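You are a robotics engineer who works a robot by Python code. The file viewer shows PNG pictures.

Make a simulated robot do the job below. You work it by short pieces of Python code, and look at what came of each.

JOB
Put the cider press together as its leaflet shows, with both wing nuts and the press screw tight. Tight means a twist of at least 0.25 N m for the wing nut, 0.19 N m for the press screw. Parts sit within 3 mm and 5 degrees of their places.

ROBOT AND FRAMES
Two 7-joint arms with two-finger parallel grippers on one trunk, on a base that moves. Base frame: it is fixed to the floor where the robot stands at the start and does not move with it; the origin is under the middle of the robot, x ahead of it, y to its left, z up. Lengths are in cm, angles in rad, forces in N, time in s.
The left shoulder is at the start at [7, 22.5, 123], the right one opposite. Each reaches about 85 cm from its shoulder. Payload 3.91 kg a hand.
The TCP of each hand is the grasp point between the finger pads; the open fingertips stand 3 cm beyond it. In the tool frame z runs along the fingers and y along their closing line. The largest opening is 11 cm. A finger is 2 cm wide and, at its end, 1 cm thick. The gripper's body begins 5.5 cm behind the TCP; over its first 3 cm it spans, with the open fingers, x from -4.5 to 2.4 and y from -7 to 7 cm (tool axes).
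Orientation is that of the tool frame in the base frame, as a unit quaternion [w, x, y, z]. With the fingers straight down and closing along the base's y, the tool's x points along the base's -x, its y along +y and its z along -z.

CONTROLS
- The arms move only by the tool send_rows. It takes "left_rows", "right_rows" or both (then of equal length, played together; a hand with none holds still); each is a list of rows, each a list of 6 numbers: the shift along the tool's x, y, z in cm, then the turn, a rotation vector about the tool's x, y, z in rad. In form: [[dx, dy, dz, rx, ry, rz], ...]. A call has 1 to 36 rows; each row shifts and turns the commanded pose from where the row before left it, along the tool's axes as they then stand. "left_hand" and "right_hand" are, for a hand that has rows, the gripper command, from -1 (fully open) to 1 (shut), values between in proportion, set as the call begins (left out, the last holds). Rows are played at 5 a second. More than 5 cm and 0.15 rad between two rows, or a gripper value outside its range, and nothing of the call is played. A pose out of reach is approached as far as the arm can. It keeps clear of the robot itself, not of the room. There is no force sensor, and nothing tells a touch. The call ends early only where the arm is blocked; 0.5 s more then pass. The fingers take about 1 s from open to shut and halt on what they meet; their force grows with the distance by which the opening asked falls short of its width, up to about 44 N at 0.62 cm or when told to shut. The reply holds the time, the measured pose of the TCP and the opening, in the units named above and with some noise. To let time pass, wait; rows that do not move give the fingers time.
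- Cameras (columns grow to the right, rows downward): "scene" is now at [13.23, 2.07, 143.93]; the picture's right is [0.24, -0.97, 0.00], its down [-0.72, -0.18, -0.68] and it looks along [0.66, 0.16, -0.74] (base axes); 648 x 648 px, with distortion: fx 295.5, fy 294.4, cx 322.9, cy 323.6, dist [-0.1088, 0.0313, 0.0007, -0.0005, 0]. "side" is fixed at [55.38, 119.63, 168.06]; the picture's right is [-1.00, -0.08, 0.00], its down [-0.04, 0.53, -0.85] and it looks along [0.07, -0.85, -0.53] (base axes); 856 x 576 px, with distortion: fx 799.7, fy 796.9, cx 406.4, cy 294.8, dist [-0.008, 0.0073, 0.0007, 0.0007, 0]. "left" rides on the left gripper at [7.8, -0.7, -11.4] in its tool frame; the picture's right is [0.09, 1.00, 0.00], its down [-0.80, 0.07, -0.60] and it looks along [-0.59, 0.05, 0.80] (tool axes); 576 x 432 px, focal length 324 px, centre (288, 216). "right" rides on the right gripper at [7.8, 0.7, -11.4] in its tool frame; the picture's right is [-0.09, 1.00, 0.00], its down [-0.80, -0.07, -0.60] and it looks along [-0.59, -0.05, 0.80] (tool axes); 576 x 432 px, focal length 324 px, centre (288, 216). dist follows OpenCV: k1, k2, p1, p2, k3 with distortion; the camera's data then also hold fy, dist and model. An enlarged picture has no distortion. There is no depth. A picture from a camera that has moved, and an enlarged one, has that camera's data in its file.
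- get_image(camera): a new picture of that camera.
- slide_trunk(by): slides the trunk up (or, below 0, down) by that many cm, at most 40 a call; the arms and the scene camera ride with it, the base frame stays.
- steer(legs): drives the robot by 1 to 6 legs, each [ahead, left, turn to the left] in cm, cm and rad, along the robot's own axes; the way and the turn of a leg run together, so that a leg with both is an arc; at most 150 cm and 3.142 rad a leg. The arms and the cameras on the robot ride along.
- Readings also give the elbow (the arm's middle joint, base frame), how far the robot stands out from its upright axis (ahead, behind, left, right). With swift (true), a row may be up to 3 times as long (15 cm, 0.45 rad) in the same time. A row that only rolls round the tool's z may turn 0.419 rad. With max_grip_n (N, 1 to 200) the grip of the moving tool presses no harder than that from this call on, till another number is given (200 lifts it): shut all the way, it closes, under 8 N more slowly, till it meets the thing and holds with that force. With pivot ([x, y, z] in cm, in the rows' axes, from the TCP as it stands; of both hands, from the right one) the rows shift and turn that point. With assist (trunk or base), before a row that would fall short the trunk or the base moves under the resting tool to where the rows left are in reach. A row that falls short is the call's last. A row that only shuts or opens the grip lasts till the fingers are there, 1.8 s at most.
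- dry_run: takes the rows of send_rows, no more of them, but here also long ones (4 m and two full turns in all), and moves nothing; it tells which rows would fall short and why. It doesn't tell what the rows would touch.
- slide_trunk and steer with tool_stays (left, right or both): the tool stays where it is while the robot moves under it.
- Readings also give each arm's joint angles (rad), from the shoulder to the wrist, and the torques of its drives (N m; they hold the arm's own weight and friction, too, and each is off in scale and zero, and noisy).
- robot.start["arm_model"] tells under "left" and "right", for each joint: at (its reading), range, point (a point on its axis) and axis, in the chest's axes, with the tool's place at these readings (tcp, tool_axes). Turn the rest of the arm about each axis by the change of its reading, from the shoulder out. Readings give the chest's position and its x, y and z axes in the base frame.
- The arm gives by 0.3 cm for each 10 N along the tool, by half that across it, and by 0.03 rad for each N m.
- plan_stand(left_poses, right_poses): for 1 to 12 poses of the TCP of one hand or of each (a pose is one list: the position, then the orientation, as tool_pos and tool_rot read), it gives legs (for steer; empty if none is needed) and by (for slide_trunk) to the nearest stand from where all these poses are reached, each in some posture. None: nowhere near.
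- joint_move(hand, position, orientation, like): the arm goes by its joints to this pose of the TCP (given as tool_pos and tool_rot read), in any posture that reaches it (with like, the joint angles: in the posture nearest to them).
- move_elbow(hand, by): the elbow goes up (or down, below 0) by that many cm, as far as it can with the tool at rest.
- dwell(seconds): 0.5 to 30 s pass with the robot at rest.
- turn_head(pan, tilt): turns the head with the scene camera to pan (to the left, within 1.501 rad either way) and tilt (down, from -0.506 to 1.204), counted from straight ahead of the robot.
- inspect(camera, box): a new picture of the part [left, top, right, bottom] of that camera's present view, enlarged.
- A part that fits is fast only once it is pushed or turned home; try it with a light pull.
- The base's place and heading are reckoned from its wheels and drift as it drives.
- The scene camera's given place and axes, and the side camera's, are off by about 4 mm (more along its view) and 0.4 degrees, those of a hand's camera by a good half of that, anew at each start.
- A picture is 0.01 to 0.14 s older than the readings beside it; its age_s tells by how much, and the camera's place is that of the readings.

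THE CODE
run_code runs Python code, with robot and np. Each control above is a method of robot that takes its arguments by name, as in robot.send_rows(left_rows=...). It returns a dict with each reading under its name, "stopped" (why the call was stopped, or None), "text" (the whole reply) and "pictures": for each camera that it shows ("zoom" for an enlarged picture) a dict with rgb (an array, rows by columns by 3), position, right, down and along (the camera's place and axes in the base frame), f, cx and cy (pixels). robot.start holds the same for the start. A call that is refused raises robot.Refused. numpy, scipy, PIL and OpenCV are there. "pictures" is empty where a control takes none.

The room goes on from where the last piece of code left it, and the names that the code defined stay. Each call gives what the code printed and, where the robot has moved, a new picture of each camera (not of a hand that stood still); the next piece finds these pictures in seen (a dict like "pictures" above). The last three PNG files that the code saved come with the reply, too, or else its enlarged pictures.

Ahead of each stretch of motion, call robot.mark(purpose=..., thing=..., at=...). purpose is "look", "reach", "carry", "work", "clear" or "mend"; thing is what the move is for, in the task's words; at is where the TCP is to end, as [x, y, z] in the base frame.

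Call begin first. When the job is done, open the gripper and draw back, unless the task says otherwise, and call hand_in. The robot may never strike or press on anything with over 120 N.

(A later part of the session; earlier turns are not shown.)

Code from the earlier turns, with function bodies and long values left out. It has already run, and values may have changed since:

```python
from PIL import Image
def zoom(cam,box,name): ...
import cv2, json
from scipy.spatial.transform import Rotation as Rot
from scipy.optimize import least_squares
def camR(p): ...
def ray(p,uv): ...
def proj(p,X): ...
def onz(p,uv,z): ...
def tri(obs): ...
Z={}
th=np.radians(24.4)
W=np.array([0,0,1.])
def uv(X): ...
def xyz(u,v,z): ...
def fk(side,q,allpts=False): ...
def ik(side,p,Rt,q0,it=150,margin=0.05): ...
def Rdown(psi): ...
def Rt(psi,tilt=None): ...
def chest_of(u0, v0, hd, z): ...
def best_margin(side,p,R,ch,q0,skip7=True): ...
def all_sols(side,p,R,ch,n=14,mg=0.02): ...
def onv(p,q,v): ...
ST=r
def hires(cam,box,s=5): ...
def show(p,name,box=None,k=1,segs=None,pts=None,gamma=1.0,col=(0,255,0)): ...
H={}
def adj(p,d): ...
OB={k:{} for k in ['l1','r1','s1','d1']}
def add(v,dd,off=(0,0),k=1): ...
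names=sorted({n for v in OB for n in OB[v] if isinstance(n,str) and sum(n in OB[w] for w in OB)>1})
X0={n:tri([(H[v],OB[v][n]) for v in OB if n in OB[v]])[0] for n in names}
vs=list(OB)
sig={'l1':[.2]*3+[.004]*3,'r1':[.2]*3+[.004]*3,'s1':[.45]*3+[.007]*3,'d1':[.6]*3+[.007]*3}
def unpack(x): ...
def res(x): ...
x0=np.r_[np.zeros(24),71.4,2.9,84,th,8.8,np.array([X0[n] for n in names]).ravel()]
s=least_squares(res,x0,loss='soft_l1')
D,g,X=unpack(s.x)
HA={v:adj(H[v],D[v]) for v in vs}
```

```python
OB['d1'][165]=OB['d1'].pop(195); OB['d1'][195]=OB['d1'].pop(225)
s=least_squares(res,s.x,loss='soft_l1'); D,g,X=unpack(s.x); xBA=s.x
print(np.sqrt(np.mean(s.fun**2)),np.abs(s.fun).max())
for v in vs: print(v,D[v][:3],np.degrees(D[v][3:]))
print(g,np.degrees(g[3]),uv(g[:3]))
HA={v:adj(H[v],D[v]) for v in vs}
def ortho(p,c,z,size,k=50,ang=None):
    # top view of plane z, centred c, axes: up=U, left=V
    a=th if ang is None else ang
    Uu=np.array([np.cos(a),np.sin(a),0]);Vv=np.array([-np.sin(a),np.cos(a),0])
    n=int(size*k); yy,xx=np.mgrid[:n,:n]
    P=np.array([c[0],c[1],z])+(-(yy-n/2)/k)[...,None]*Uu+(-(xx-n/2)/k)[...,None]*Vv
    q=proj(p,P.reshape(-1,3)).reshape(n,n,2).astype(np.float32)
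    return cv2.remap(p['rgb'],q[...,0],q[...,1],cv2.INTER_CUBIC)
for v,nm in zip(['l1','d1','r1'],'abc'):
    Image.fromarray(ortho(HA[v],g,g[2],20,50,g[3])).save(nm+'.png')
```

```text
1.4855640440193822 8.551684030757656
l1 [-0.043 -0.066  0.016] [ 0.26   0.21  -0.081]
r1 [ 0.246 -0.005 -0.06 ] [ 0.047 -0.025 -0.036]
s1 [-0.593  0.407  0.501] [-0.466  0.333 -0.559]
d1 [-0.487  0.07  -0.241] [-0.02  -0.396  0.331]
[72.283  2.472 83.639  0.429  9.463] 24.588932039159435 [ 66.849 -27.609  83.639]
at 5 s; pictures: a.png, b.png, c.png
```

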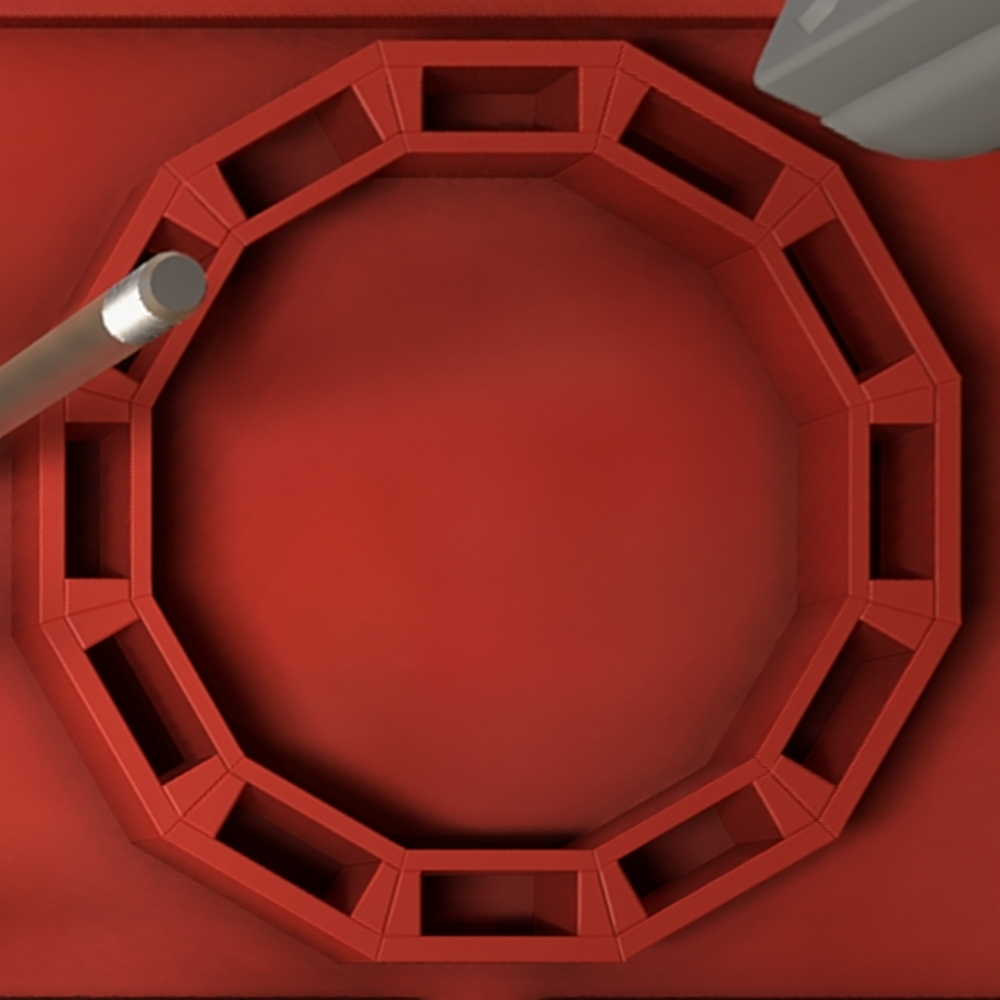

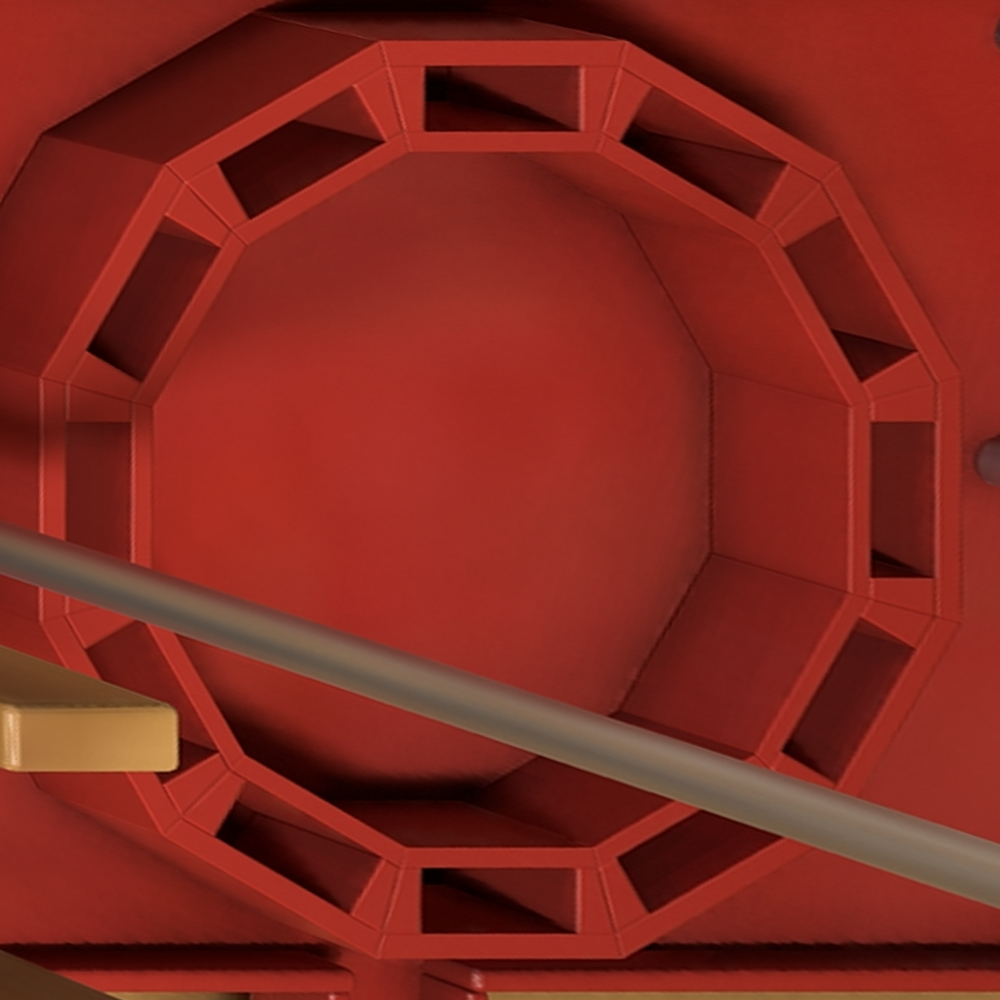

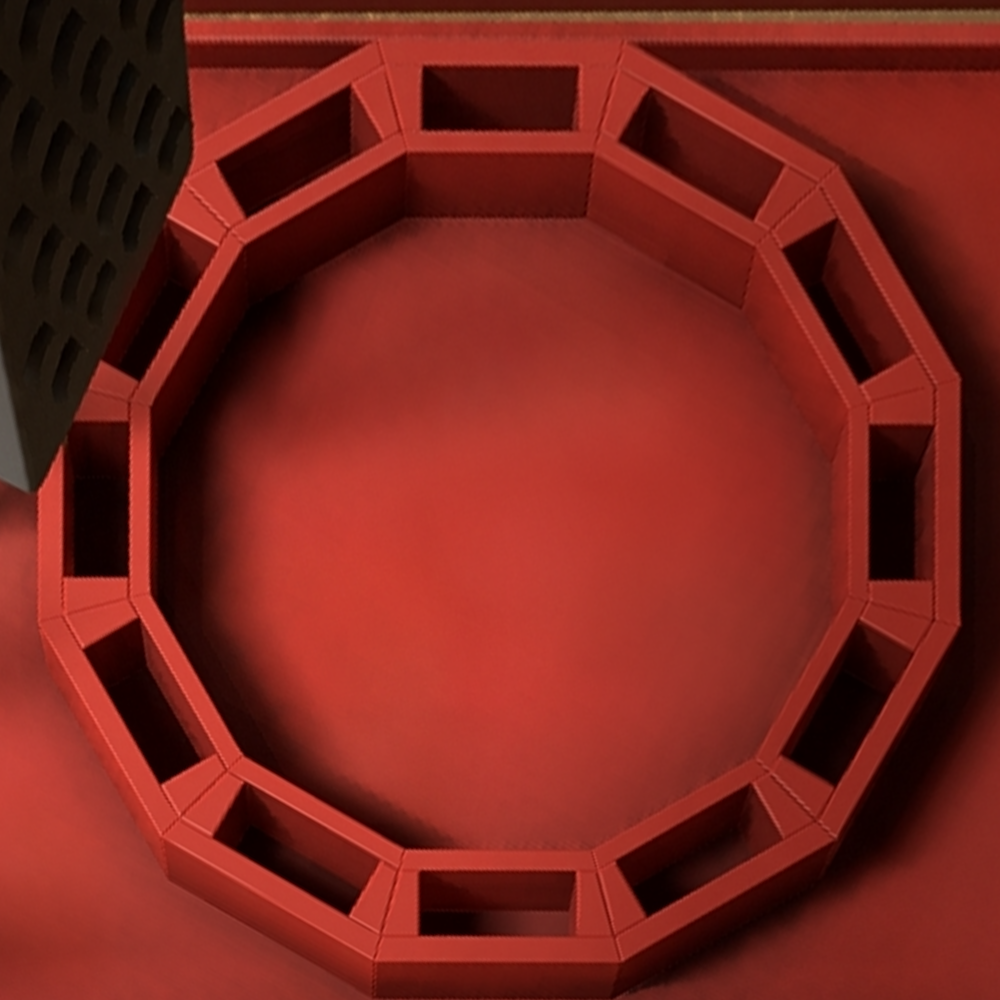

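```python
def Rz(a): return Rot.from_euler('z',a).as_matrix()
def occluded(o,P,boxes,eps=0.03):
    # boxes: (c,R,h); True if segment o->P passes a box
    m=np.zeros(len(P),bool)
    for c,R,h in boxes:
        a=(o-c)@R; b=(P-c)@R; d=b-a; d=np.where(np.abs(d)<1e-9,1e-9,d)
        t1=(-h-a)/d; t2=(h-a)/d
        lo=np.minimum(t1,t2).max(1); hi=np.maximum(t1,t2).min(1)
        L=np.linalg.norm(d,axis=1)
        m|=(lo<hi)&(hi>0)&(lo<1-eps/L)
    return m
def imf(p):
    if '_f' not in p: p['_f']=cv2.GaussianBlur(p['rgb'].astype(np.float32),(0,0),0.8)
    return p['_f']
def find_edges(p,pimg,P,T,rad,wch=(1,1,1),thr=2.0,sign=None):
    # P points, T unit tangents (3D). returns ok, measured px, normal
    q=proj(p,P).reshape(-1,2); t=proj(p,P+0.05*T).reshape(-1,2)-q; t/=np.linalg.norm(t,axis=1)[:,None]+1e-12; n=np.c_[-t[:,1],t[:,0]]
    im=imf(pimg); h,w=im.shape[:2]
    s=np.arange(-rad-2,rad+2.01,0.5); acc=0
    for k in (-3,-1.5,0,1.5,3):
        xy=(q[:,None]+s[None,:,None]*n[:,None]+k*t[:,None]).astype(np.float32)
        acc=acc+cv2.remap(im,xy[...,0],xy[...,1],cv2.INTER_LINEAR)/5
    gr=(acc[:,2:]-acc[:,:-2])*np.array(wch); s2=s[1:-1]
    G=np.linalg.norm(gr,axis=2)
    Gw=G*np.exp(-0.5*(s2/(rad*0.9))**2); Gw[:,:2]=0;Gw[:,-2:]=0
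    i=Gw.argmax(1); r=np.arange(len(q)); i=np.clip(i,1,len(s2)-2)
    a,b,c=G[r,i-1],G[r,i],G[r,i+1]; den=a-2*b+c
    off=np.where(den<-1e-6,0.5*(a-c)/np.where(den<-1e-6,den,-1),0).clip(-1,1)*0.5
    ok=(b>thr)&(b>=a)&(b>=c)&(q[:,0]>rad+5)&(q[:,1]>rad+5)&(q[:,0]<w-rad-5)&(q[:,1]<h-rad-5)&(acc.sum(2).min(1)>3)
    return ok,q+(s2[i]+off)[:,None]*n,n
def ring_samples(slots=range(12),nl=7,ns=3):
    # local descriptors: slot k, radial sign/pos, tang pos, tangent dir
    L=[]
    for k in slots:
        for sg in (-1,1):
            for t in np.linspace(-.85,.85,nl): L.append((k,sg,t,0))
            for t in np.linspace(-.6,.6,ns): L.append((k,t,sg,1))
    return np.array(L,float)
def ring_pts(L,g):
    # g: cx,cy,z,yaw,r,hr,ht
    a=g[3]+L[:,0]*np.pi/6; er=np.c_[np.cos(a),np.sin(a),0*a]; et=np.c_[-np.sin(a),np.cos(a),0*a]
    P=np.array(g[:3])+er*(g[4]+g[5]*L[:,1:2])+et*(g[6]*L[:,2:3])
    return P,np.where(L[:,3:4]==0,et,er)
def box_samples(o,c,R,h,rr=0.08,step=0.35,zr=None,mn=0.0):
    # silhouette samples of a rounded box seen from o; returns local (sx,sy,sz in -1..1), outward normal local, tangent local
    a=(o-c)@R; out=[]
    for ax in range(3):
        i,j=[k for k in range(3) if k!=ax]
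        for si in (-1,1):
            for sj in (-1,1):
                fi=si*a[i]>h[i]; fj=sj*a[j]>h[j]
                if fi==fj: continue
                m=max(3,int(2*h[ax]/step)); m=min(m,28)
                for t in np.linspace(-1,1,m)*(1-0.15/h[ax]):
                    s=np.zeros(3); s[i]=si;s[j]=sj;s[ax]=t
                    pl=s*(h-rr)
                    if zr is not None and not (zr[0]<=pl[2]<=zr[1]): continue
                    T=np.eye(3)[ax]; n=np.cross(T,a-pl); n/=np.linalg.norm(n)
                    if n[i]*si+n[j]*sj<0: n=-n
                    out.append(np.r_[s,n,T])
    return np.array(out).reshape(-1,9)
def box_pts(S,c,R,h,rr=0.08):
    return c+(S[:,:3]*(h-rr)+rr*S[:,3:6])@R.T, S[:,6:9]@R.T
def box_segs(c,R,h):
    o=[]
    for ax in range(3):
        i,j=[k for k in range(3) if k!=ax]
        for si in (-1,1):
            for sj in (-1,1):
                a=np.zeros(3);a[i]=si*h[i];a[j]=sj*h[j];b=a.copy();a[ax]=-h[ax];b[ax]=h[ax]
                o.append((c+R@a,c+R@b))
    return o
def ring_segs(g):
    o=[]
    for k in range(12):
        P,_=ring_pts(np.array([(k,-1,-1,0),(k,-1,1,0),(k,1,1,0),(k,1,-1,0)],float),g)
        o+=[(P[i],P[(i+1)%4]) for i in range(4)]
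    return o
def quatR(q): return Rot.from_quat([q[1],q[2],q[3],q[0]]).as_matrix()
def hand_boxes(p,R,gap):
    B=[((0,gap/2+.7,-1.3),(1.1,.85,4.4)),((0,-gap/2-.7,-1.3),(1.1,.85,4.4)),((0,0,-8.3),(2.7,7,2.9)),((-3.4,0,-9),(1.3,2.5,2.5)),((0,0,-18),(5,5,7))]
    return [(np.array(p)+R@np.array(c),R,np.array(h)) for c,h in B]
_,_,X=unpack(xBA)
G=np.r_[g[:4],8.035,0.65,1.56]
HS=np.array([0.6,1.5,7.0])
stv={(i,j):np.r_[X[f's{i}{j}'],0,0,0] for i in range(3) for j in range(4)}  # top centre, rotvec
def stave_box(x,hs=None):
    hs=HS if hs is None else hs
    R=Rot.from_rotvec(x[3:6]).as_matrix()@Rz(G[3]); return x[:3]-R[:,2]*hs[2],R,hs
rods=[(np.r_[X[n][:2],92.2],np.eye(3),np.array([.6,.6,10.7])) for n in ['rodL','rodR']]
stem=(np.r_[X['stem'][:2],88],np.eye(3),np.array([1.6,1.6,8.4]))
hb=hand_boxes(ST['left_tool_pos'],quatR(ST['left_tool_rot']),11)+hand_boxes(ST['right_tool_pos'],quatR(ST['right_tool_rot']),11)
Dv={v:D[v].copy() for v in vs}; keys=list(stv)
for it,rad in enumerate([7,4,3]):
    M={}
    for v in vs:
        p=adj(H[v],Dv[v]); o=p['position']; sb={k:stave_box(stv[k]) for k in keys}
        big=lambda b:(b[0],b[1],b[2]+0.12)
        L=ring_samples(); P,T=ring_pts(L,G); ok,q,n=find_edges(p,H[v],P,T,rad,(1,.3,.3))
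        ok&=~occluded(o,P,rods+[stem]+hb+[big(b) for b in sb.values()])
        M[v]=[(None,L[ok],q[ok],n[ok])]
        for k in keys:
            S_=box_samples(o,*sb[k],step=0.5,zr=(-4,8)); P,T=box_pts(S_,*sb[k]); ok,q,n=find_edges(p,H[v],P,T,rad,thr=5)
            ok&=~occluded(o,P,hb+[big(sb[kk]) for kk in keys if kk!=k])
            if ok.sum(): M[v].append((k,S_[ok],q[ok],n[ok]))
    def up(x): return {v:x[6*i:6*i+6] for i,v in enumerate(vs)},x[24:31],np.r_[x[31:33],7.0],dict(zip(keys,x[33:].reshape(-1,6)))
    def res2(x):
        Dd,gg,hs,sv=up(x); o=[]
        sb={k:stave_box(sv[k],hs) for k in keys}
        for v in vs:
            p=adj(H[v],Dd[v]); P=np.concatenate([ring_pts(L,gg)[0] if k is None else box_pts(L,*sb[k])[0] for k,L,q,n in M[v]])
            q=np.concatenate([m[2] for m in M[v]]); n=np.concatenate([m[3] for m in M[v]])
            o.append(((proj(p,P)-q)*n).sum(1)); o.append(Dd[v]/sig[v])
        for k in keys: o.append(sv[k][3:]/0.003); o.append([(sv[k][2]-sv[(1,1)][2])/0.01])
        return np.concatenate(o)
    x0=np.r_[np.concatenate([Dv[v] for v in vs]),G,HS[:2],np.concatenate([stv[k] for k in keys])]
    s=least_squares(res2,x0,loss='cauchy',f_scale=1.0,x_scale='jac',max_nfev=25)
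    Dv,G,HS,stv=up(s.x); print(rad,len(s.fun),np.median(np.abs(s.fun)),G,np.degrees(G[3]),HS)
for v in vs: print(v,Dv[v][:3],np.degrees(Dv[v][3:]))
for k in keys: print(k,uv(stv[k][:3]),np.degrees(stv[k][3:]))
HA={v:adj(H[v],Dv[v]) for v in vs}
segs=ring_segs(G)+[s_ for k in keys for s_ in box_segs(*stave_box(stv[k]))]
show(HA['d1'],'a.png',[300,600,1737,1900],k=0.8,segs=segs); show(HA['l1'],'b.png',[250,0,1400,760],segs=segs)
```

```text
7 2477 0.1754386441285165 [72.105  2.608 83.902  0.428  8.015  0.656  1.56 ] 24.512185772070797 [0.577 1.471 7.   ]
4 2536 0.17208252809387228 [72.074  2.594 83.917  0.427  8.013  0.656  1.559] 24.439666410364193 [0.576 1.472 7.   ]
3 2471 0.15954201771279938 [72.067  2.552 83.911  0.426  8.014  0.656  1.559] 24.39786926923978 [0.576 1.473 7.   ]
l1 [-0.06  -0.079  0.07 ] [ 0.297  0.262 -0.184]
r1 [ 0.12   0.079 -0.115] [ 0.071 -0.106 -0.036]
s1 [-0.573 -0.012  0.47 ] [-0.212  0.33  -0.381]
d1 [ 0.089  0.023 -0.204] [-0.071 -0.193  0.102]
(0, 0) [55.671 11.33  94.485] [ 0.036 -0.029 -0.329]
(0, 1) [55.674  5.518 94.489] [ 0.027 -0.003 -0.063]
(0, 2) [55.665 -0.302 94.49 ] [-0.004 -0.017  0.06 ]
(0, 3) [55.665 -6.114 94.489] [-0.072 -0.013  0.035]
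(1, 0) [61.176 11.323 94.488] [-0.018 -0.021 -0.076]
(1, 1) [61.176  5.513 94.489] [-0.029  0.006  0.02 ]
(1, 2) [61.18  -0.298 94.489] [ 0.095 -0.009  0.076]
(1, 3) [61.174 -6.117 94.486] [-0.072  0.026  0.048]
(2, 0) [66.692 11.33  94.491] [ 0.07  -0.009  0.083]
(2, 1) [66.688  5.515 94.488] [-0.021 -0.027  0.043]
(2, 2) [66.685 -0.304 94.488] [ 0.316 -0.076 -0.401]
(2, 3) [66.687 -6.118 94.491] [ 0.022 -0.049  0.03 ]
at 5 s; pictures: a.png, b.png
```

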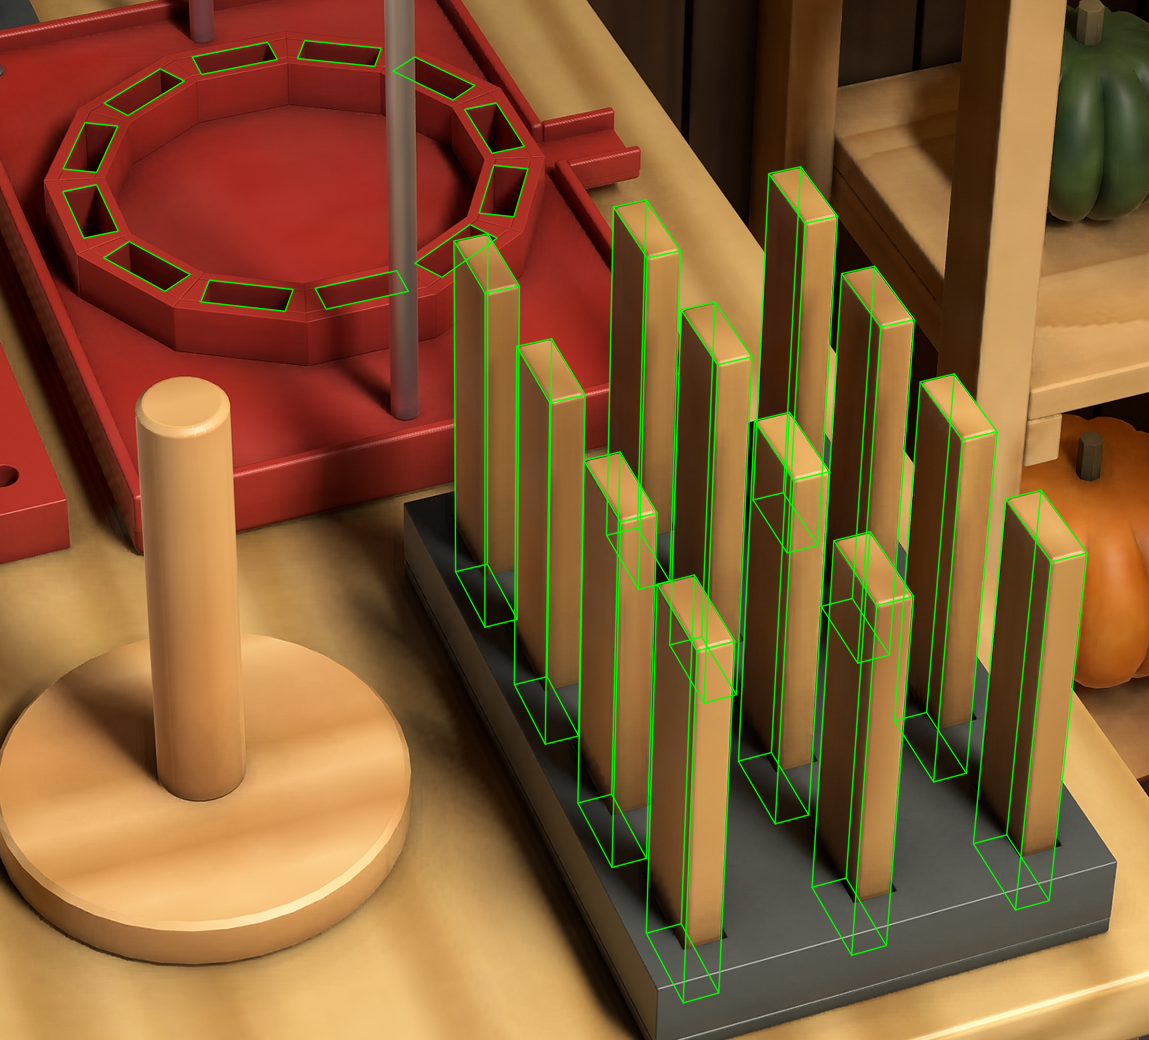

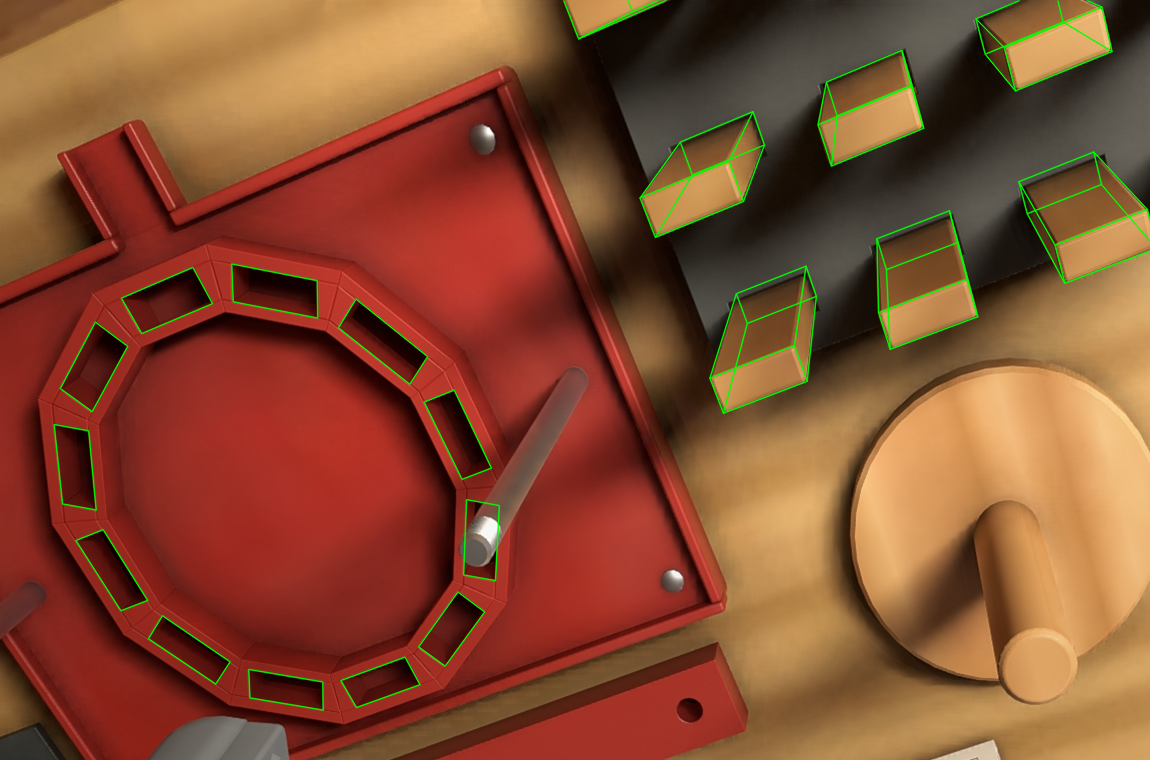

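```python
for n in names:
    if n[0]!='s' or n=='stem':
        X[n]=tri([(HA[v],OB[v][n]) for v in OB if n in OB[v]])[0]; print(n,uv(X[n]))
print('ring',uv(G[:3]))
def Rquat(R):
    q=Rot.from_matrix(R).as_quat(); return [float(q[3]),float(q[0]),float(q[1]),float(q[2])]
def chest(r): return np.array(r['chest position']),np.array(r['chest axes']).T
CH=chest(ST)
def posture(side,p,R,q0,mg=0.1,ch=None):
    c,Rc=CH if ch is None else ch
    q,e=ik(side,Rc.T@(p-c),Rc.T@R,q0,margin=mg); pts=fk(side,q,True)[2]
    return q,e,uv(c+Rc@pts[3]),uv(c+Rc@pts[5])
def look_pose(cam,target,off=22):
    d=target-cam; d/=np.linalg.norm(d); h=np.r_[d[:2],0]; h/=np.linalg.norm(h)
    t=np.arccos(-d[2])-np.radians(off)
    z=np.sin(t)*h-np.cos(t)*W; x=-np.cos(t)*h-np.sin(t)*W
    return cam+11.4*z-7.8*x,np.c_[x,np.cross(z,x),z]
pp,Rp=look_pose(xyz(36,-48,120),xyz(66.7,-27.5,88))
print(uv(pp))
qr=np.array(ST['right_joint angles'])
print(posture('right',pp,Rp,qr))
for q in all_sols('right',pp,Rp,CH,n=25,mg=0.1): print(posture('right',pp,Rp,q))
print()
pl=stv[(0,3)][:3]+[0,0,7]
for q in all_sols('left',pl,Rt(90),CH,n=16,mg=0.1): print(posture('left',pl,Rt(90),q))
```

```text
BR [ 75.429 -40.627  82.007]
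FL [ 57.997 -14.229  81.952]
FR [ 57.952 -40.662  82.003]
bL [ 81.02  -15.818  82.109]
bM [ 81.122 -28.649  82.083]
bR [ 81.22  -41.436  82.144]
rodL [ 66.658 -14.632 102.892]
rodR [ 66.649 -40.091 102.972]
stem [78.315 -0.198 96.393]
ring [ 66.685 -27.447  83.911]
[ 46.091 -41.261 113.401]
(array([ 2.867, -0.301, -2.466,  2.413,  0.389,  0.007, -2.902]), np.float64(0.8929360775179982), array([ 24.608, -32.76 , 164.749]), array([ 36.931, -27.731, 131.713]))
(array([ 2.149,  0.972, -2.262,  2.351, -0.758, -0.043,  1.85 ]), np.float64(4.238201678277141e-07), array([ 16.668, -66.495, 146.794]), array([ 38.905, -46.062, 130.322]))
(array([ 1.027,  1.013, -0.995,  2.305, -1.359, -0.221,  1.697]), np.float64(5.115544639569917e-07), array([ 15.868, -66.845, 129.904]), array([ 38.905, -46.063, 130.322]))
(array([-0.654,  2.466,  0.448,  2.367, -0.37 ,  0.017,  1.973]), np.float64(6.385815067130697e-05), array([ 19.152, -61.238, 155.841]), array([ 38.903, -46.063, 130.322]))
(array([ 1.061,  1.024, -1.034,  2.307, -1.338, -0.213,  1.701]), np.float64(2.2093379266535794e-06), array([ 15.822, -67.008, 130.487]), array([ 38.905, -46.063, 130.322]))
(array([ 1.057,  1.023, -1.029,  2.306, -1.34 , -0.214,  1.7  ]), np.float64(1.2469592839760004e-06), array([ 15.827, -66.989, 130.418]), array([ 38.905, -46.063, 130.322]))
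(array([-0.85 ,  2.253,  0.708,  2.357, -0.635, -0.019,  1.888]), np.float64(2.3795993262298597e-07), array([ 17.317, -65.201, 149.939]), array([ 38.904, -46.062, 130.321]))
(array([-1.052,  2.144,  0.949,  2.349, -0.801, -0.052,  1.837]), np.float64(4.251218296772355e-07), array([ 16.479, -66.856, 145.659]), array([ 38.905, -46.062, 130.322]))
(array([ 1.036,  1.016, -1.005,  2.305, -1.353, -0.219,  1.698]), np.float64(2.0096680604053122e-06), array([ 15.855, -66.89 , 130.061]), array([ 38.905, -46.063, 130.322]))
(array([ 1.478,  1.088, -1.505,  2.326, -1.123, -0.139,  1.748]), np.float64(2.8929111562552514e-06), array([ 15.676, -67.946, 136.6  ]), array([ 38.905, -46.063, 130.322]))

(array([-0.979,  2.363,  0.408,  2.25 , -0.761, -0.073,  1.619]), np.float64(1.48845011640759e-05), array([ 56.671,  13.533, 148.686]), array([ 55.673,  -6.104, 120.487]))
(array([-1.052,  2.264,  0.521,  2.242, -0.873, -0.103,  1.579]), np.float64(3.966099207361299e-05), array([ 56.526,  15.734, 146.358]), array([ 55.673,  -6.103, 120.488]))
(array([-1.034,  2.285,  0.495,  2.244, -0.849, -0.097,  1.588]), np.float64(1.0762651817885533e-06), array([ 56.574,  15.282, 146.878]), array([ 55.673,  -6.104, 120.487]))
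(array([-1.052,  2.264,  0.521,  2.242, -0.873, -0.103,  1.579]), np.float64(1.594839134306718e-06), array([ 56.527,  15.732, 146.359]), array([ 55.673,  -6.104, 120.487]))
(array([-0.927,  2.466,  0.316,  2.257, -0.65 , -0.047,  1.661]), np.float64(1.6292684807899195e-05), array([ 56.625,  11.125, 150.736]), array([ 55.674,  -6.104, 120.487]))
(array([ 1.31 ,  1.162, -1.672,  2.197, -1.35 , -0.283,  1.436]), np.float64(2.5935280971548135e-07), array([ 53.812,  21.702, 134.25 ]), array([ 55.673,  -6.103, 120.487]))
at 5 s; pictures: none, as the robot has not moved
```

```python
TH=th
def pose_of(w):
    w=np.r_[w,np.zeros(6-len(w))]
    return xyz(*w[:3]),Rt(w[3])@Rot.from_rotvec(np.radians([w[4],w[5],0])).as_matrix()
def par_of(p,R,psi0):
    s=least_squares(lambda x:Rot.from_matrix(pose_of([0,0,0,*x])[1].T@R).as_rotvec(),[psi0,0,0]); return np.r_[uv(p),s.x]
def meas(r,side): return np.array(r[side+'_tool_pos'],float),quatR(r[side+'_tool_rot'])
CW={}   # commanded pose in parameters
def dense(wps,blend):
    Wp=[np.r_[w,np.zeros(6-len(w))].astype(float) for w in wps]; out=[Wp[0]]
    if np.isscalar(blend): blend=[blend]*len(Wp)
    for i in range(1,len(Wp)):
        if i<len(Wp)-1:
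            a,b,c=Wp[i-1],Wp[i],Wp[i+1]; l1=np.linalg.norm((b-a)[:3])+1e-9; l2=np.linalg.norm((c-b)[:3])+1e-9
            r=blend[i-1]; r1,r2=(r,r) if np.isscalar(r) else r
            s=b+(a-b)*min(r1/l1,0.5 if i>1 else 1); e=b+(c-b)*min(r2/l2,0.5 if i<len(Wp)-2 else 1)
            out+=list(np.linspace(out[-1],s,30)[1:])
            out+=[(1-t)**2*s+2*t*(1-t)*b+t*t*e for t in np.linspace(0,1,30)[1:]]
        else: out+=list(np.linspace(out[-1],Wp[i],30)[1:])
    return np.array(out)
def timed(Dn,v=18,w=0.66,acc=0.6,n=None):
    d=np.diff(Dn,axis=0); dt=np.maximum(np.linalg.norm(d[:,:3],axis=1)/v,np.radians(np.linalg.norm(d[:,3:],axis=1))/w)+1e-9
    s=np.r_[0,np.cumsum(dt)]; T=s[-1]
    ta=min(acc,np.sqrt(T*acc)); tot=T/(ta/acc)+ta if T<acc else T+acc
    N=max(1,int(np.ceil(tot/0.2))) if n is None else n
    tt=np.linspace(0,1,2001); fr=min(0.5,ta/tot); vel=np.minimum(1,np.minimum(tt,1-tt)/fr); cum=np.r_[0,np.cumsum((vel[1:]+vel[:-1])/2)]; cum/=cum[-1]
    ss=np.interp(np.arange(N+1)/N,tt,cum)*T
    return np.array([np.interp(ss,s,Dn[:,k]) for k in range(6)]).T
def rows_of(Wp):
    Ps=[pose_of(w) for w in Wp]
    return [np.r_[a[1].T@(b[0]-a[0]),Rot.from_matrix(a[1].T@b[1]).as_rotvec()].tolist() for a,b in zip(Ps[:-1],Ps[1:])]
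LAST={'r':ST}
def report(r,side):
    m=par_of(*meas(r,side),CW[side][3])
    print(side,'t',r['t'],'stop',r['stopped'],'meas',m,'err',m-CW[side],'gap',r[side+'_finger_gap'],'q',np.round(r[side+'_joint angles'],2),'elb',uv(r[side+'_elbow']).round(0),'chest z',r['chest position'][2])
    return m
def play(side,Wp,hand=None,quiet=False,**kw):
    rows=rows_of(Wp); assert len(rows)<=36,len(rows)
    a={side+'_rows':rows}
    if hand is not None: a[side+'_hand']=hand
    r=robot.send_rows(**a,**kw); CW[side]=Wp[-1].copy(); LAST['r']=r
    if not quiet or r['stopped']: report(r,side)
    if r['stopped']: print(r['text'])
    return r
def plan(side,wps,blend=3,**k): return timed(dense([CW[side]]+list(wps),blend),**k)
def go(side,wps,blend=3,hand=None,kw={},**k): return play(side,plan(side,wps,blend,**k),hand,**kw)
def grip(side,hand,**kw): return play(side,np.array([CW[side]]*2),hand,**kw)
def gapv(g_): return 1-2*g_/11
def mark(purpose,thing,w): robot.mark(purpose=purpose,thing=thing,at=[float(a) for a in xyz(*w[:3]).round(1)])
CW['right']=par_of(*meas(ST,'right'),155); CW['left']=par_of(*meas(ST,'left'),155); print(CW)
Wr=plan('right',[[49,-49,120,110]]); print(len(Wr))
print(robot.dry_run(right_rows=rows_of(Wr))['text'])
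print(posture('right',*pose_of(Wr[-1]),qr))
w1=np.r_[uv(stv[(0,3)][:3])[:2],108,90]
q1,e,el,wr=posture('left',*pose_of(w1),[1.7,1.07,-2.1,2.2,-1.1,-0.1,1.5],mg=0.12); print(q1,e,el,wr)
ql=np.array(ST['left_joint angles'])
for t in np.linspace(0,1,8):
    T,R,pts,_=fk('left',ql+(q1-ql)*t,True); print(uv(CH[0]+CH[1]@T),uv(CH[0]+CH[1]@pts[3]),R[:,2])
```

```text
{'right': array([ 42.712, -28.401, 127.46 , 155.6  ,   0.115,   0.229]), 'left': array([ 63.231,  -1.396, 138.8  , 155.485,   0.115,   0.229])}
11
every row is in reach
(array([ 2.162,  0.682, -2.032,  1.917, -1.354,  0.398, -2.744]), np.float64(1.759399936029029e-06), array([ 23.735, -62.684, 150.795]), array([ 49.002, -48.995, 139.002]))
[ 1.876  1.153 -2.058  2.318 -1.335 -0.05   1.556] 2.4180401148566824e-06 [ 53.982  21.58  141.243] [ 55.673  -6.104 126.998]
[ 62.673  -1.291 138.974] [ 38.665  17.306 163.102] [ 0.003  0.001 -1.   ]
[ 63.693   7.374 135.586] [ 35.947  24.118 158.559] [ 0.092 -0.082 -0.992]
[ 63.152  10.909 128.924] [ 35.259  28.876 152.302] [ 0.126 -0.19  -0.974]
[ 62.093   9.    121.616] [ 36.926  31.191 145.805] [ 0.11  -0.295 -0.949]
[ 60.504   3.593 115.771] [ 40.631  31.095 140.58 ] [ 0.056 -0.353 -0.934]
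[ 58.296  -2.295 111.911] [ 45.505  29.004 137.804] [-0.008 -0.329 -0.944]
[ 56.199  -6.001 109.447] [ 50.361  25.583 138.056] [-0.037 -0.208 -0.978]
[ 55.667  -6.111 107.997] [ 53.982  21.58  141.243] [ 0.004  0.    -1.   ]
at 5 s; pictures: scene, side
```

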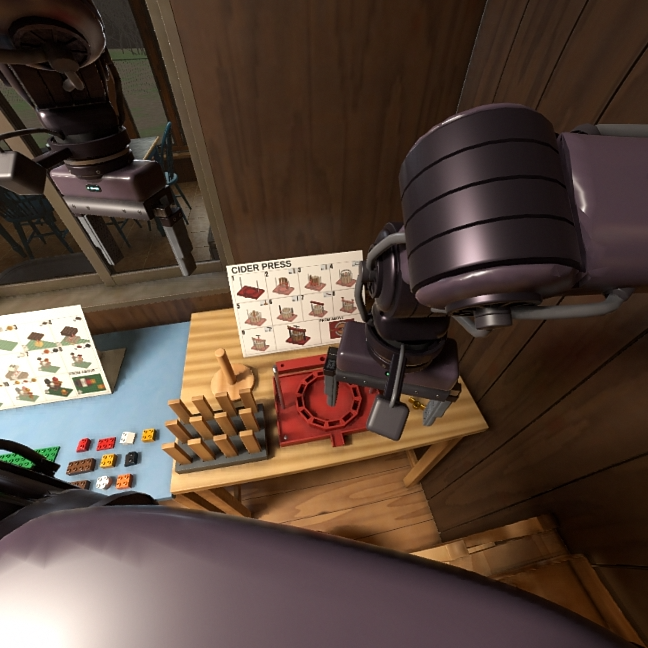

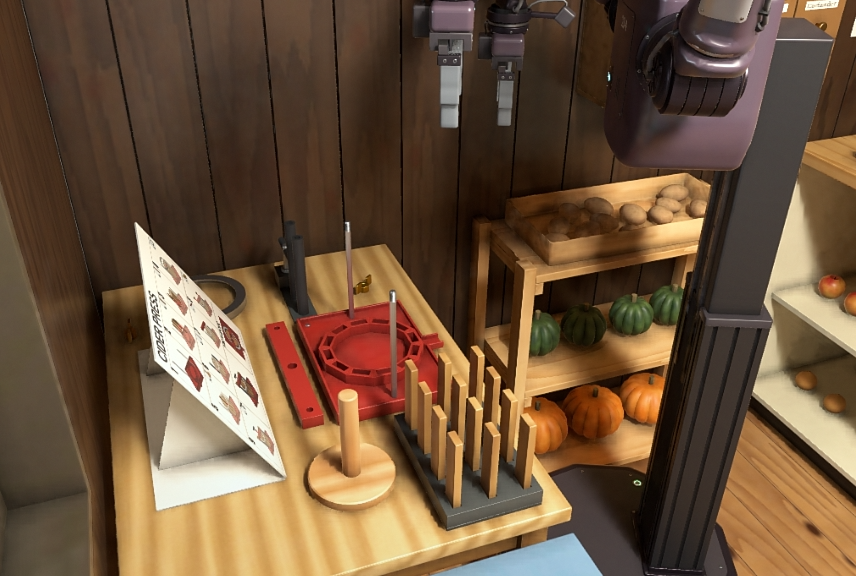

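```python
mark('clear','right hand out of the way of the staves',[49,-46,120])
r=go('right',[[49,-46,120,112]])
mark('reach','first stave',w1)
p,R=pose_of(w1)
r=robot.joint_move(hand='left',position=p.tolist(),orientation=Rquat(R),like=q1.tolist()); CW['left']=np.r_[w1,0,0]; LAST['r']=r; report(r,'left'); report(r,'right')
```

```text
right t 7.7 stop None meas [ 48.768 -45.939 120.22  112.018   0.043   0.106] err [-0.232  0.061  0.22   0.018  0.043  0.106] gap 11.0 q [ 2.27  0.61 -2.13  2.   -1.22  0.46 -2.64] elb [ 24. -61. 154.] chest z 137.98
left t 12.9 stop None meas [ 55.735  -6.132 107.96   89.778   0.193  -0.125] err [ 0.07  -0.018 -0.04  -0.222  0.193 -0.125] gap 10.99 q [ 1.89  1.15 -2.08  2.33 -1.33 -0.05  1.56] elb [ 54.  22. 141.] chest z 138.14
right t 12.9 stop None meas [ 48.794 -45.929 120.23  112.018  -0.064   0.149] err [-0.206  0.071  0.23   0.018 -0.064  0.149] gap 11.0 q [ 2.27  0.6  -2.13  2.   -1.22  0.46 -2.64] elb [ 24. -61. 154.] chest z 138.14
at 13 s; pictures: scene, right, left, side
```

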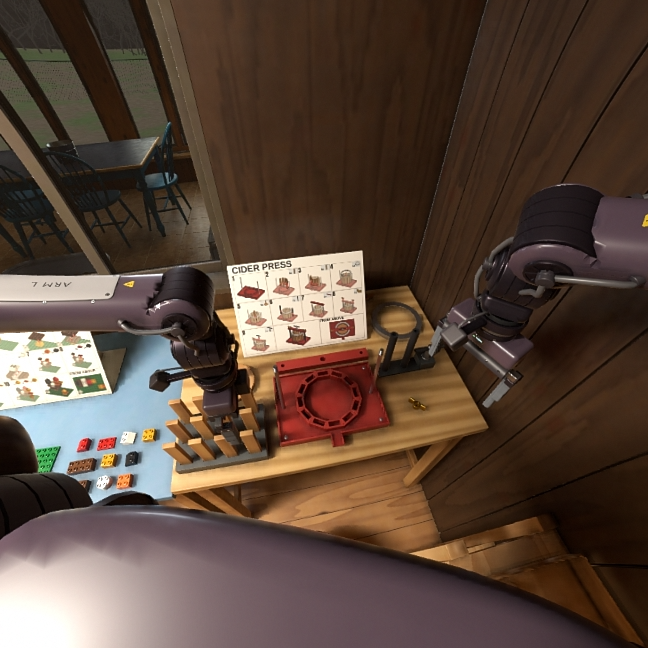

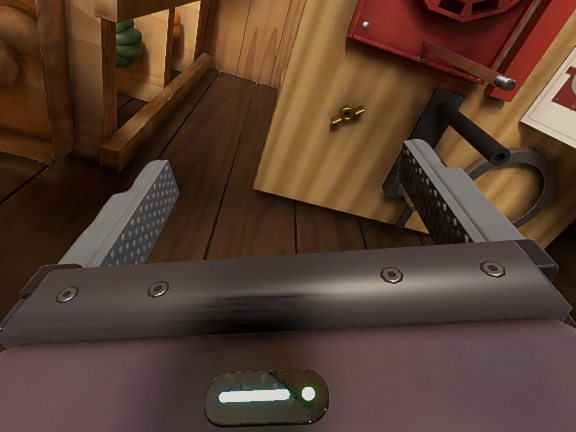

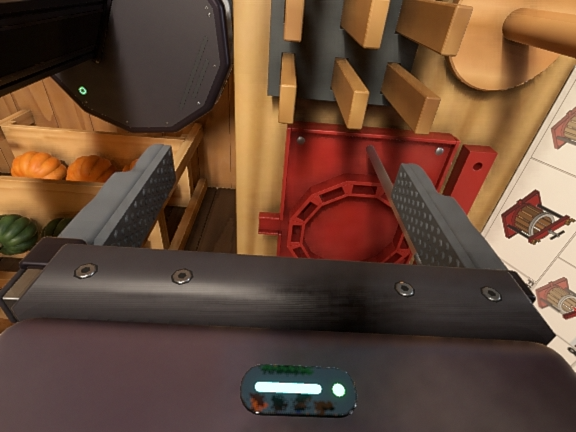

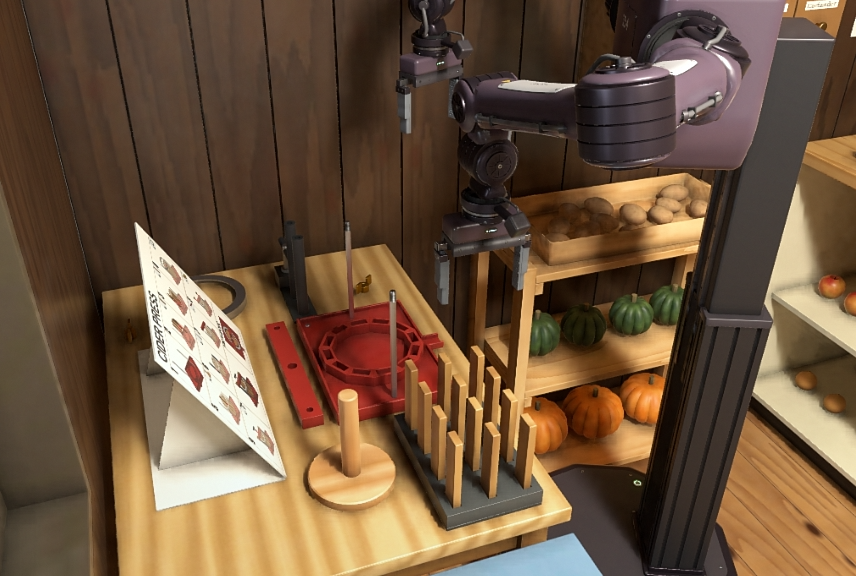

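```python
pl_=hires('scene',[270,255,378,363],6); show(pl_,'a.png',k=1.6)
H['l2']=hires('left',[100,0,500,260],3)
H['d2']=hires('side',[415,200,555,310],6)
H['s2']=hires('scene',[175,360,283,468],6)
show(H['l2'],'b.png'); show(H['d2'],'c.png')
```

```text
at 13 s; pictures: a.png, b.png, c.png
```

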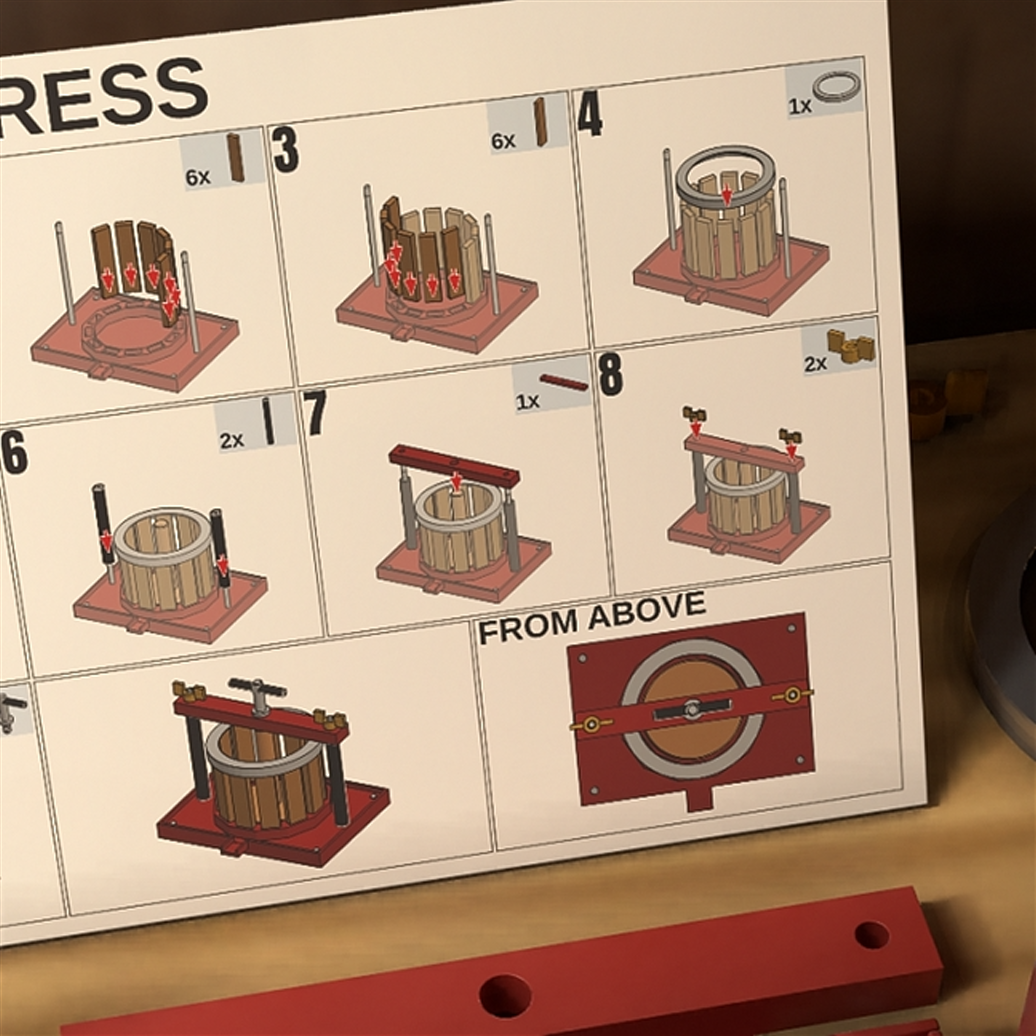

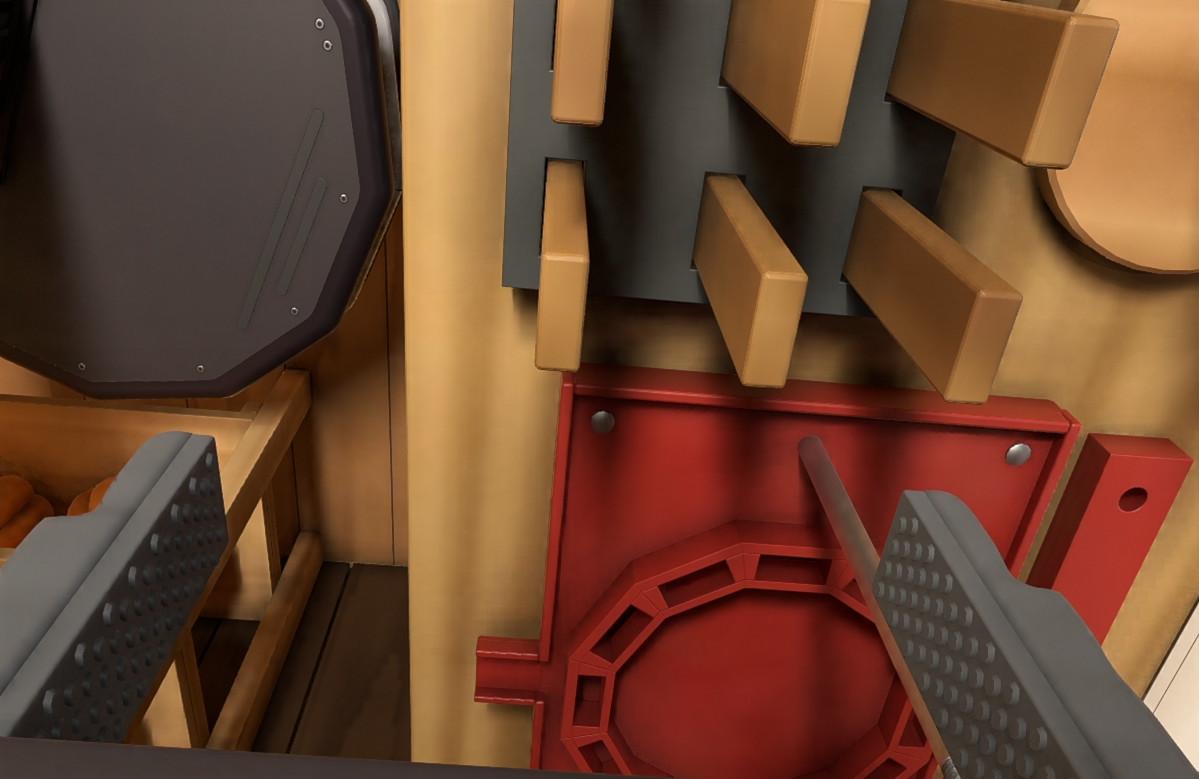

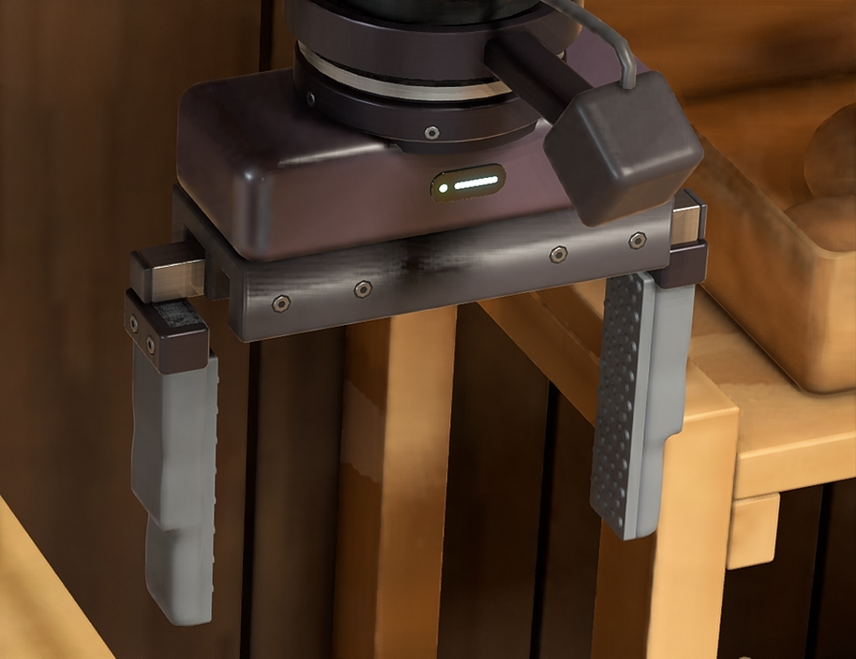

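```python
placed={}   # slot -> stave params (top centre, rotvec about rack orientation)
def static_boxes(): return [stave_box(v) for v in stv.values()]+[stave_box(v) for v in placed.values()]
def rodboxes(): return [(np.r_[X[n][:2],92.4],np.eye(3),np.array([.62,.62,10.7])) for n in ['rodL','rodR']]
def big(b,m=0.12): return (b[0],b[1],b[2]+m)
def locate(pimg,p0=None,extra=[],sigma=[.3]*3+[.006]*3,rads=(12,6,3),use_rack=True,verbose=True):
    p0=pimg if p0 is None else p0
    d=np.zeros(6); free=[k for k in range(12) if k not in placed]
    for rad in rads:
        p=adj(p0,d); o=p['position']; sb=static_boxes(); occ=rodboxes()+[stem]+extra
        P,T=ring_pts(ring_samples(free),G) if free else (np.zeros((0,3)),np.zeros((0,3)))
        m=~occluded(o,P,occ+[big(b) for b in sb]); PP=[];Q=[];N=[]
        if m.any():
            ok,q,n=find_edges(p,pimg,P[m],T[m],rad,(1,.3,.3)); PP=[P[m][ok]];Q=[q[ok]];N=[n[ok]]
        if use_rack:
          for i,b in enumerate(sb[:len(stv)]):
            S_=box_samples(o,*b,step=0.5,zr=(-4,8)); P,T=box_pts(S_,*b); m=~occluded(o,P,occ+[big(c) for j,c in enumerate(sb) if j!=i])&((P-o)@camR(p)[2]>3)
            if m.any():
                ok,q,n=find_edges(p,pimg,P[m],T[m],rad,thr=5); PP.append(P[m][ok]);Q.append(q[ok]);N.append(n[ok])
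        PP,Q,N=map(np.concatenate,(PP,Q,N))
        s=least_squares(lambda d:np.r_[((proj(adj(p0,d),PP)-Q)*N).sum(1),d/sigma],d,loss='cauchy',f_scale=max(1,rad/5),x_scale='jac'); d=s.x
    if verbose: print('locate n',len(PP),'med',np.median(np.abs(s.fun)).round(2),'d',d[:3],np.degrees(d[3:]))
    return adj(p0,d)
def withpose(p,src):
    q=dict(p)
    for k in ['position','right','down','along']: q[k]=src[k]
    return q
r=LAST['r']; pT,RT=meas(r,'left')
hb=hand_boxes(pT,RT,11)
l2=locate(H['l2'],extra=hb[:3])
show(l2,'a.png',segs=ring_segs(G)+[s_ for b in static_boxes() for s_ in box_segs(*b)])
def cam_in_tool(p,pT,RT): return RT.T@(p['position']-pT), camR(p)@RT
for nm,p,(a,b) in [('nom',H['l2'],(pT,RT)),('l2',l2,(pT,RT)),('l1',HA['l1'],meas(ST,'left'))]:
    c,Rc=cam_in_tool(p,a,b); print(nm,c,Rc.ravel())
    pc=dict(l2,position=c,right=Rc[0],down=Rc[1],along=Rc[2])
    print(onz(pc,[(214,436),(227,537),(903,491),(873,588)],3.0))
d2=withpose(H['d2'],HA['d1'])
for a,b in [((214,436),(626,540)),((227,537),(591,501)),((903,491),(211,622))]:
    P,e=tri([(l2,a),(d2,b)]); print(RT.T@(P-pT),e)
c,Rc=cam_in_tool(d2,pT,RT); pc=dict(d2,position=c,right=Rc[0],down=Rc[1],along=Rc[2])
for q in [(245,341),(668,270)]:
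    d=ray(pc,q); print(c+d*(2.4-c[0])/d[0])
s2=locate(H['s2'],withpose(H['s2'],HA['s1']),extra=hb); show(s2,'b.png',segs=[s_ for b in hb[:3] for s_ in box_segs(*b)],k=1.5)
```

```text
locate n 267 med 0.23 d [0.131 0.122 0.072] [ 0.14  -0.102 -0.184]
nom [  7.824  -0.844 -11.364] [ 0.089  0.996 -0.    -0.801  0.071 -0.595 -0.593  0.053  0.804]
[[ 0.902 -5.787  3.   ]
 [-0.941 -5.796  3.   ]
 [ 0.924  5.366  3.   ]
 [-0.977  5.401  3.   ]]
l2 [  7.882  -0.675 -11.437] [ 0.086  0.996 -0.003 -0.802  0.067 -0.594 -0.592  0.053  0.805]
[[ 0.974 -5.619  3.   ]
 [-0.873 -5.633  3.   ]
 [ 0.946  5.585  3.   ]
 [-0.964  5.612  3.   ]]
l1 [  7.825  -0.698 -11.537] [ 0.087  0.996 -0.005 -0.803  0.067 -0.593 -0.59   0.055  0.805]
[[ 0.894 -5.639  3.   ]
 [-0.962 -5.65   3.   ]
 [ 0.868  5.637  3.   ]
 [-1.053  5.666  3.   ]]
[ 1.03  -5.641  2.92 ] [0.05173456987153156, 0.05173456987152056]
[-0.715 -5.548  2.742] [0.004251774355881557, 0.0042517743558869335]
[0.979 5.554 2.958] [0.015132277358141868, 0.015132277358146677]
[ 2.4    5.46  -5.665]
[ 2.4   -5.509 -5.526]
locate n 293 med 0.21 d [-0.137  0.076  0.082] [-0.015 -0.063  0.01 ]
at 13 s; pictures: a.png, b.png
```

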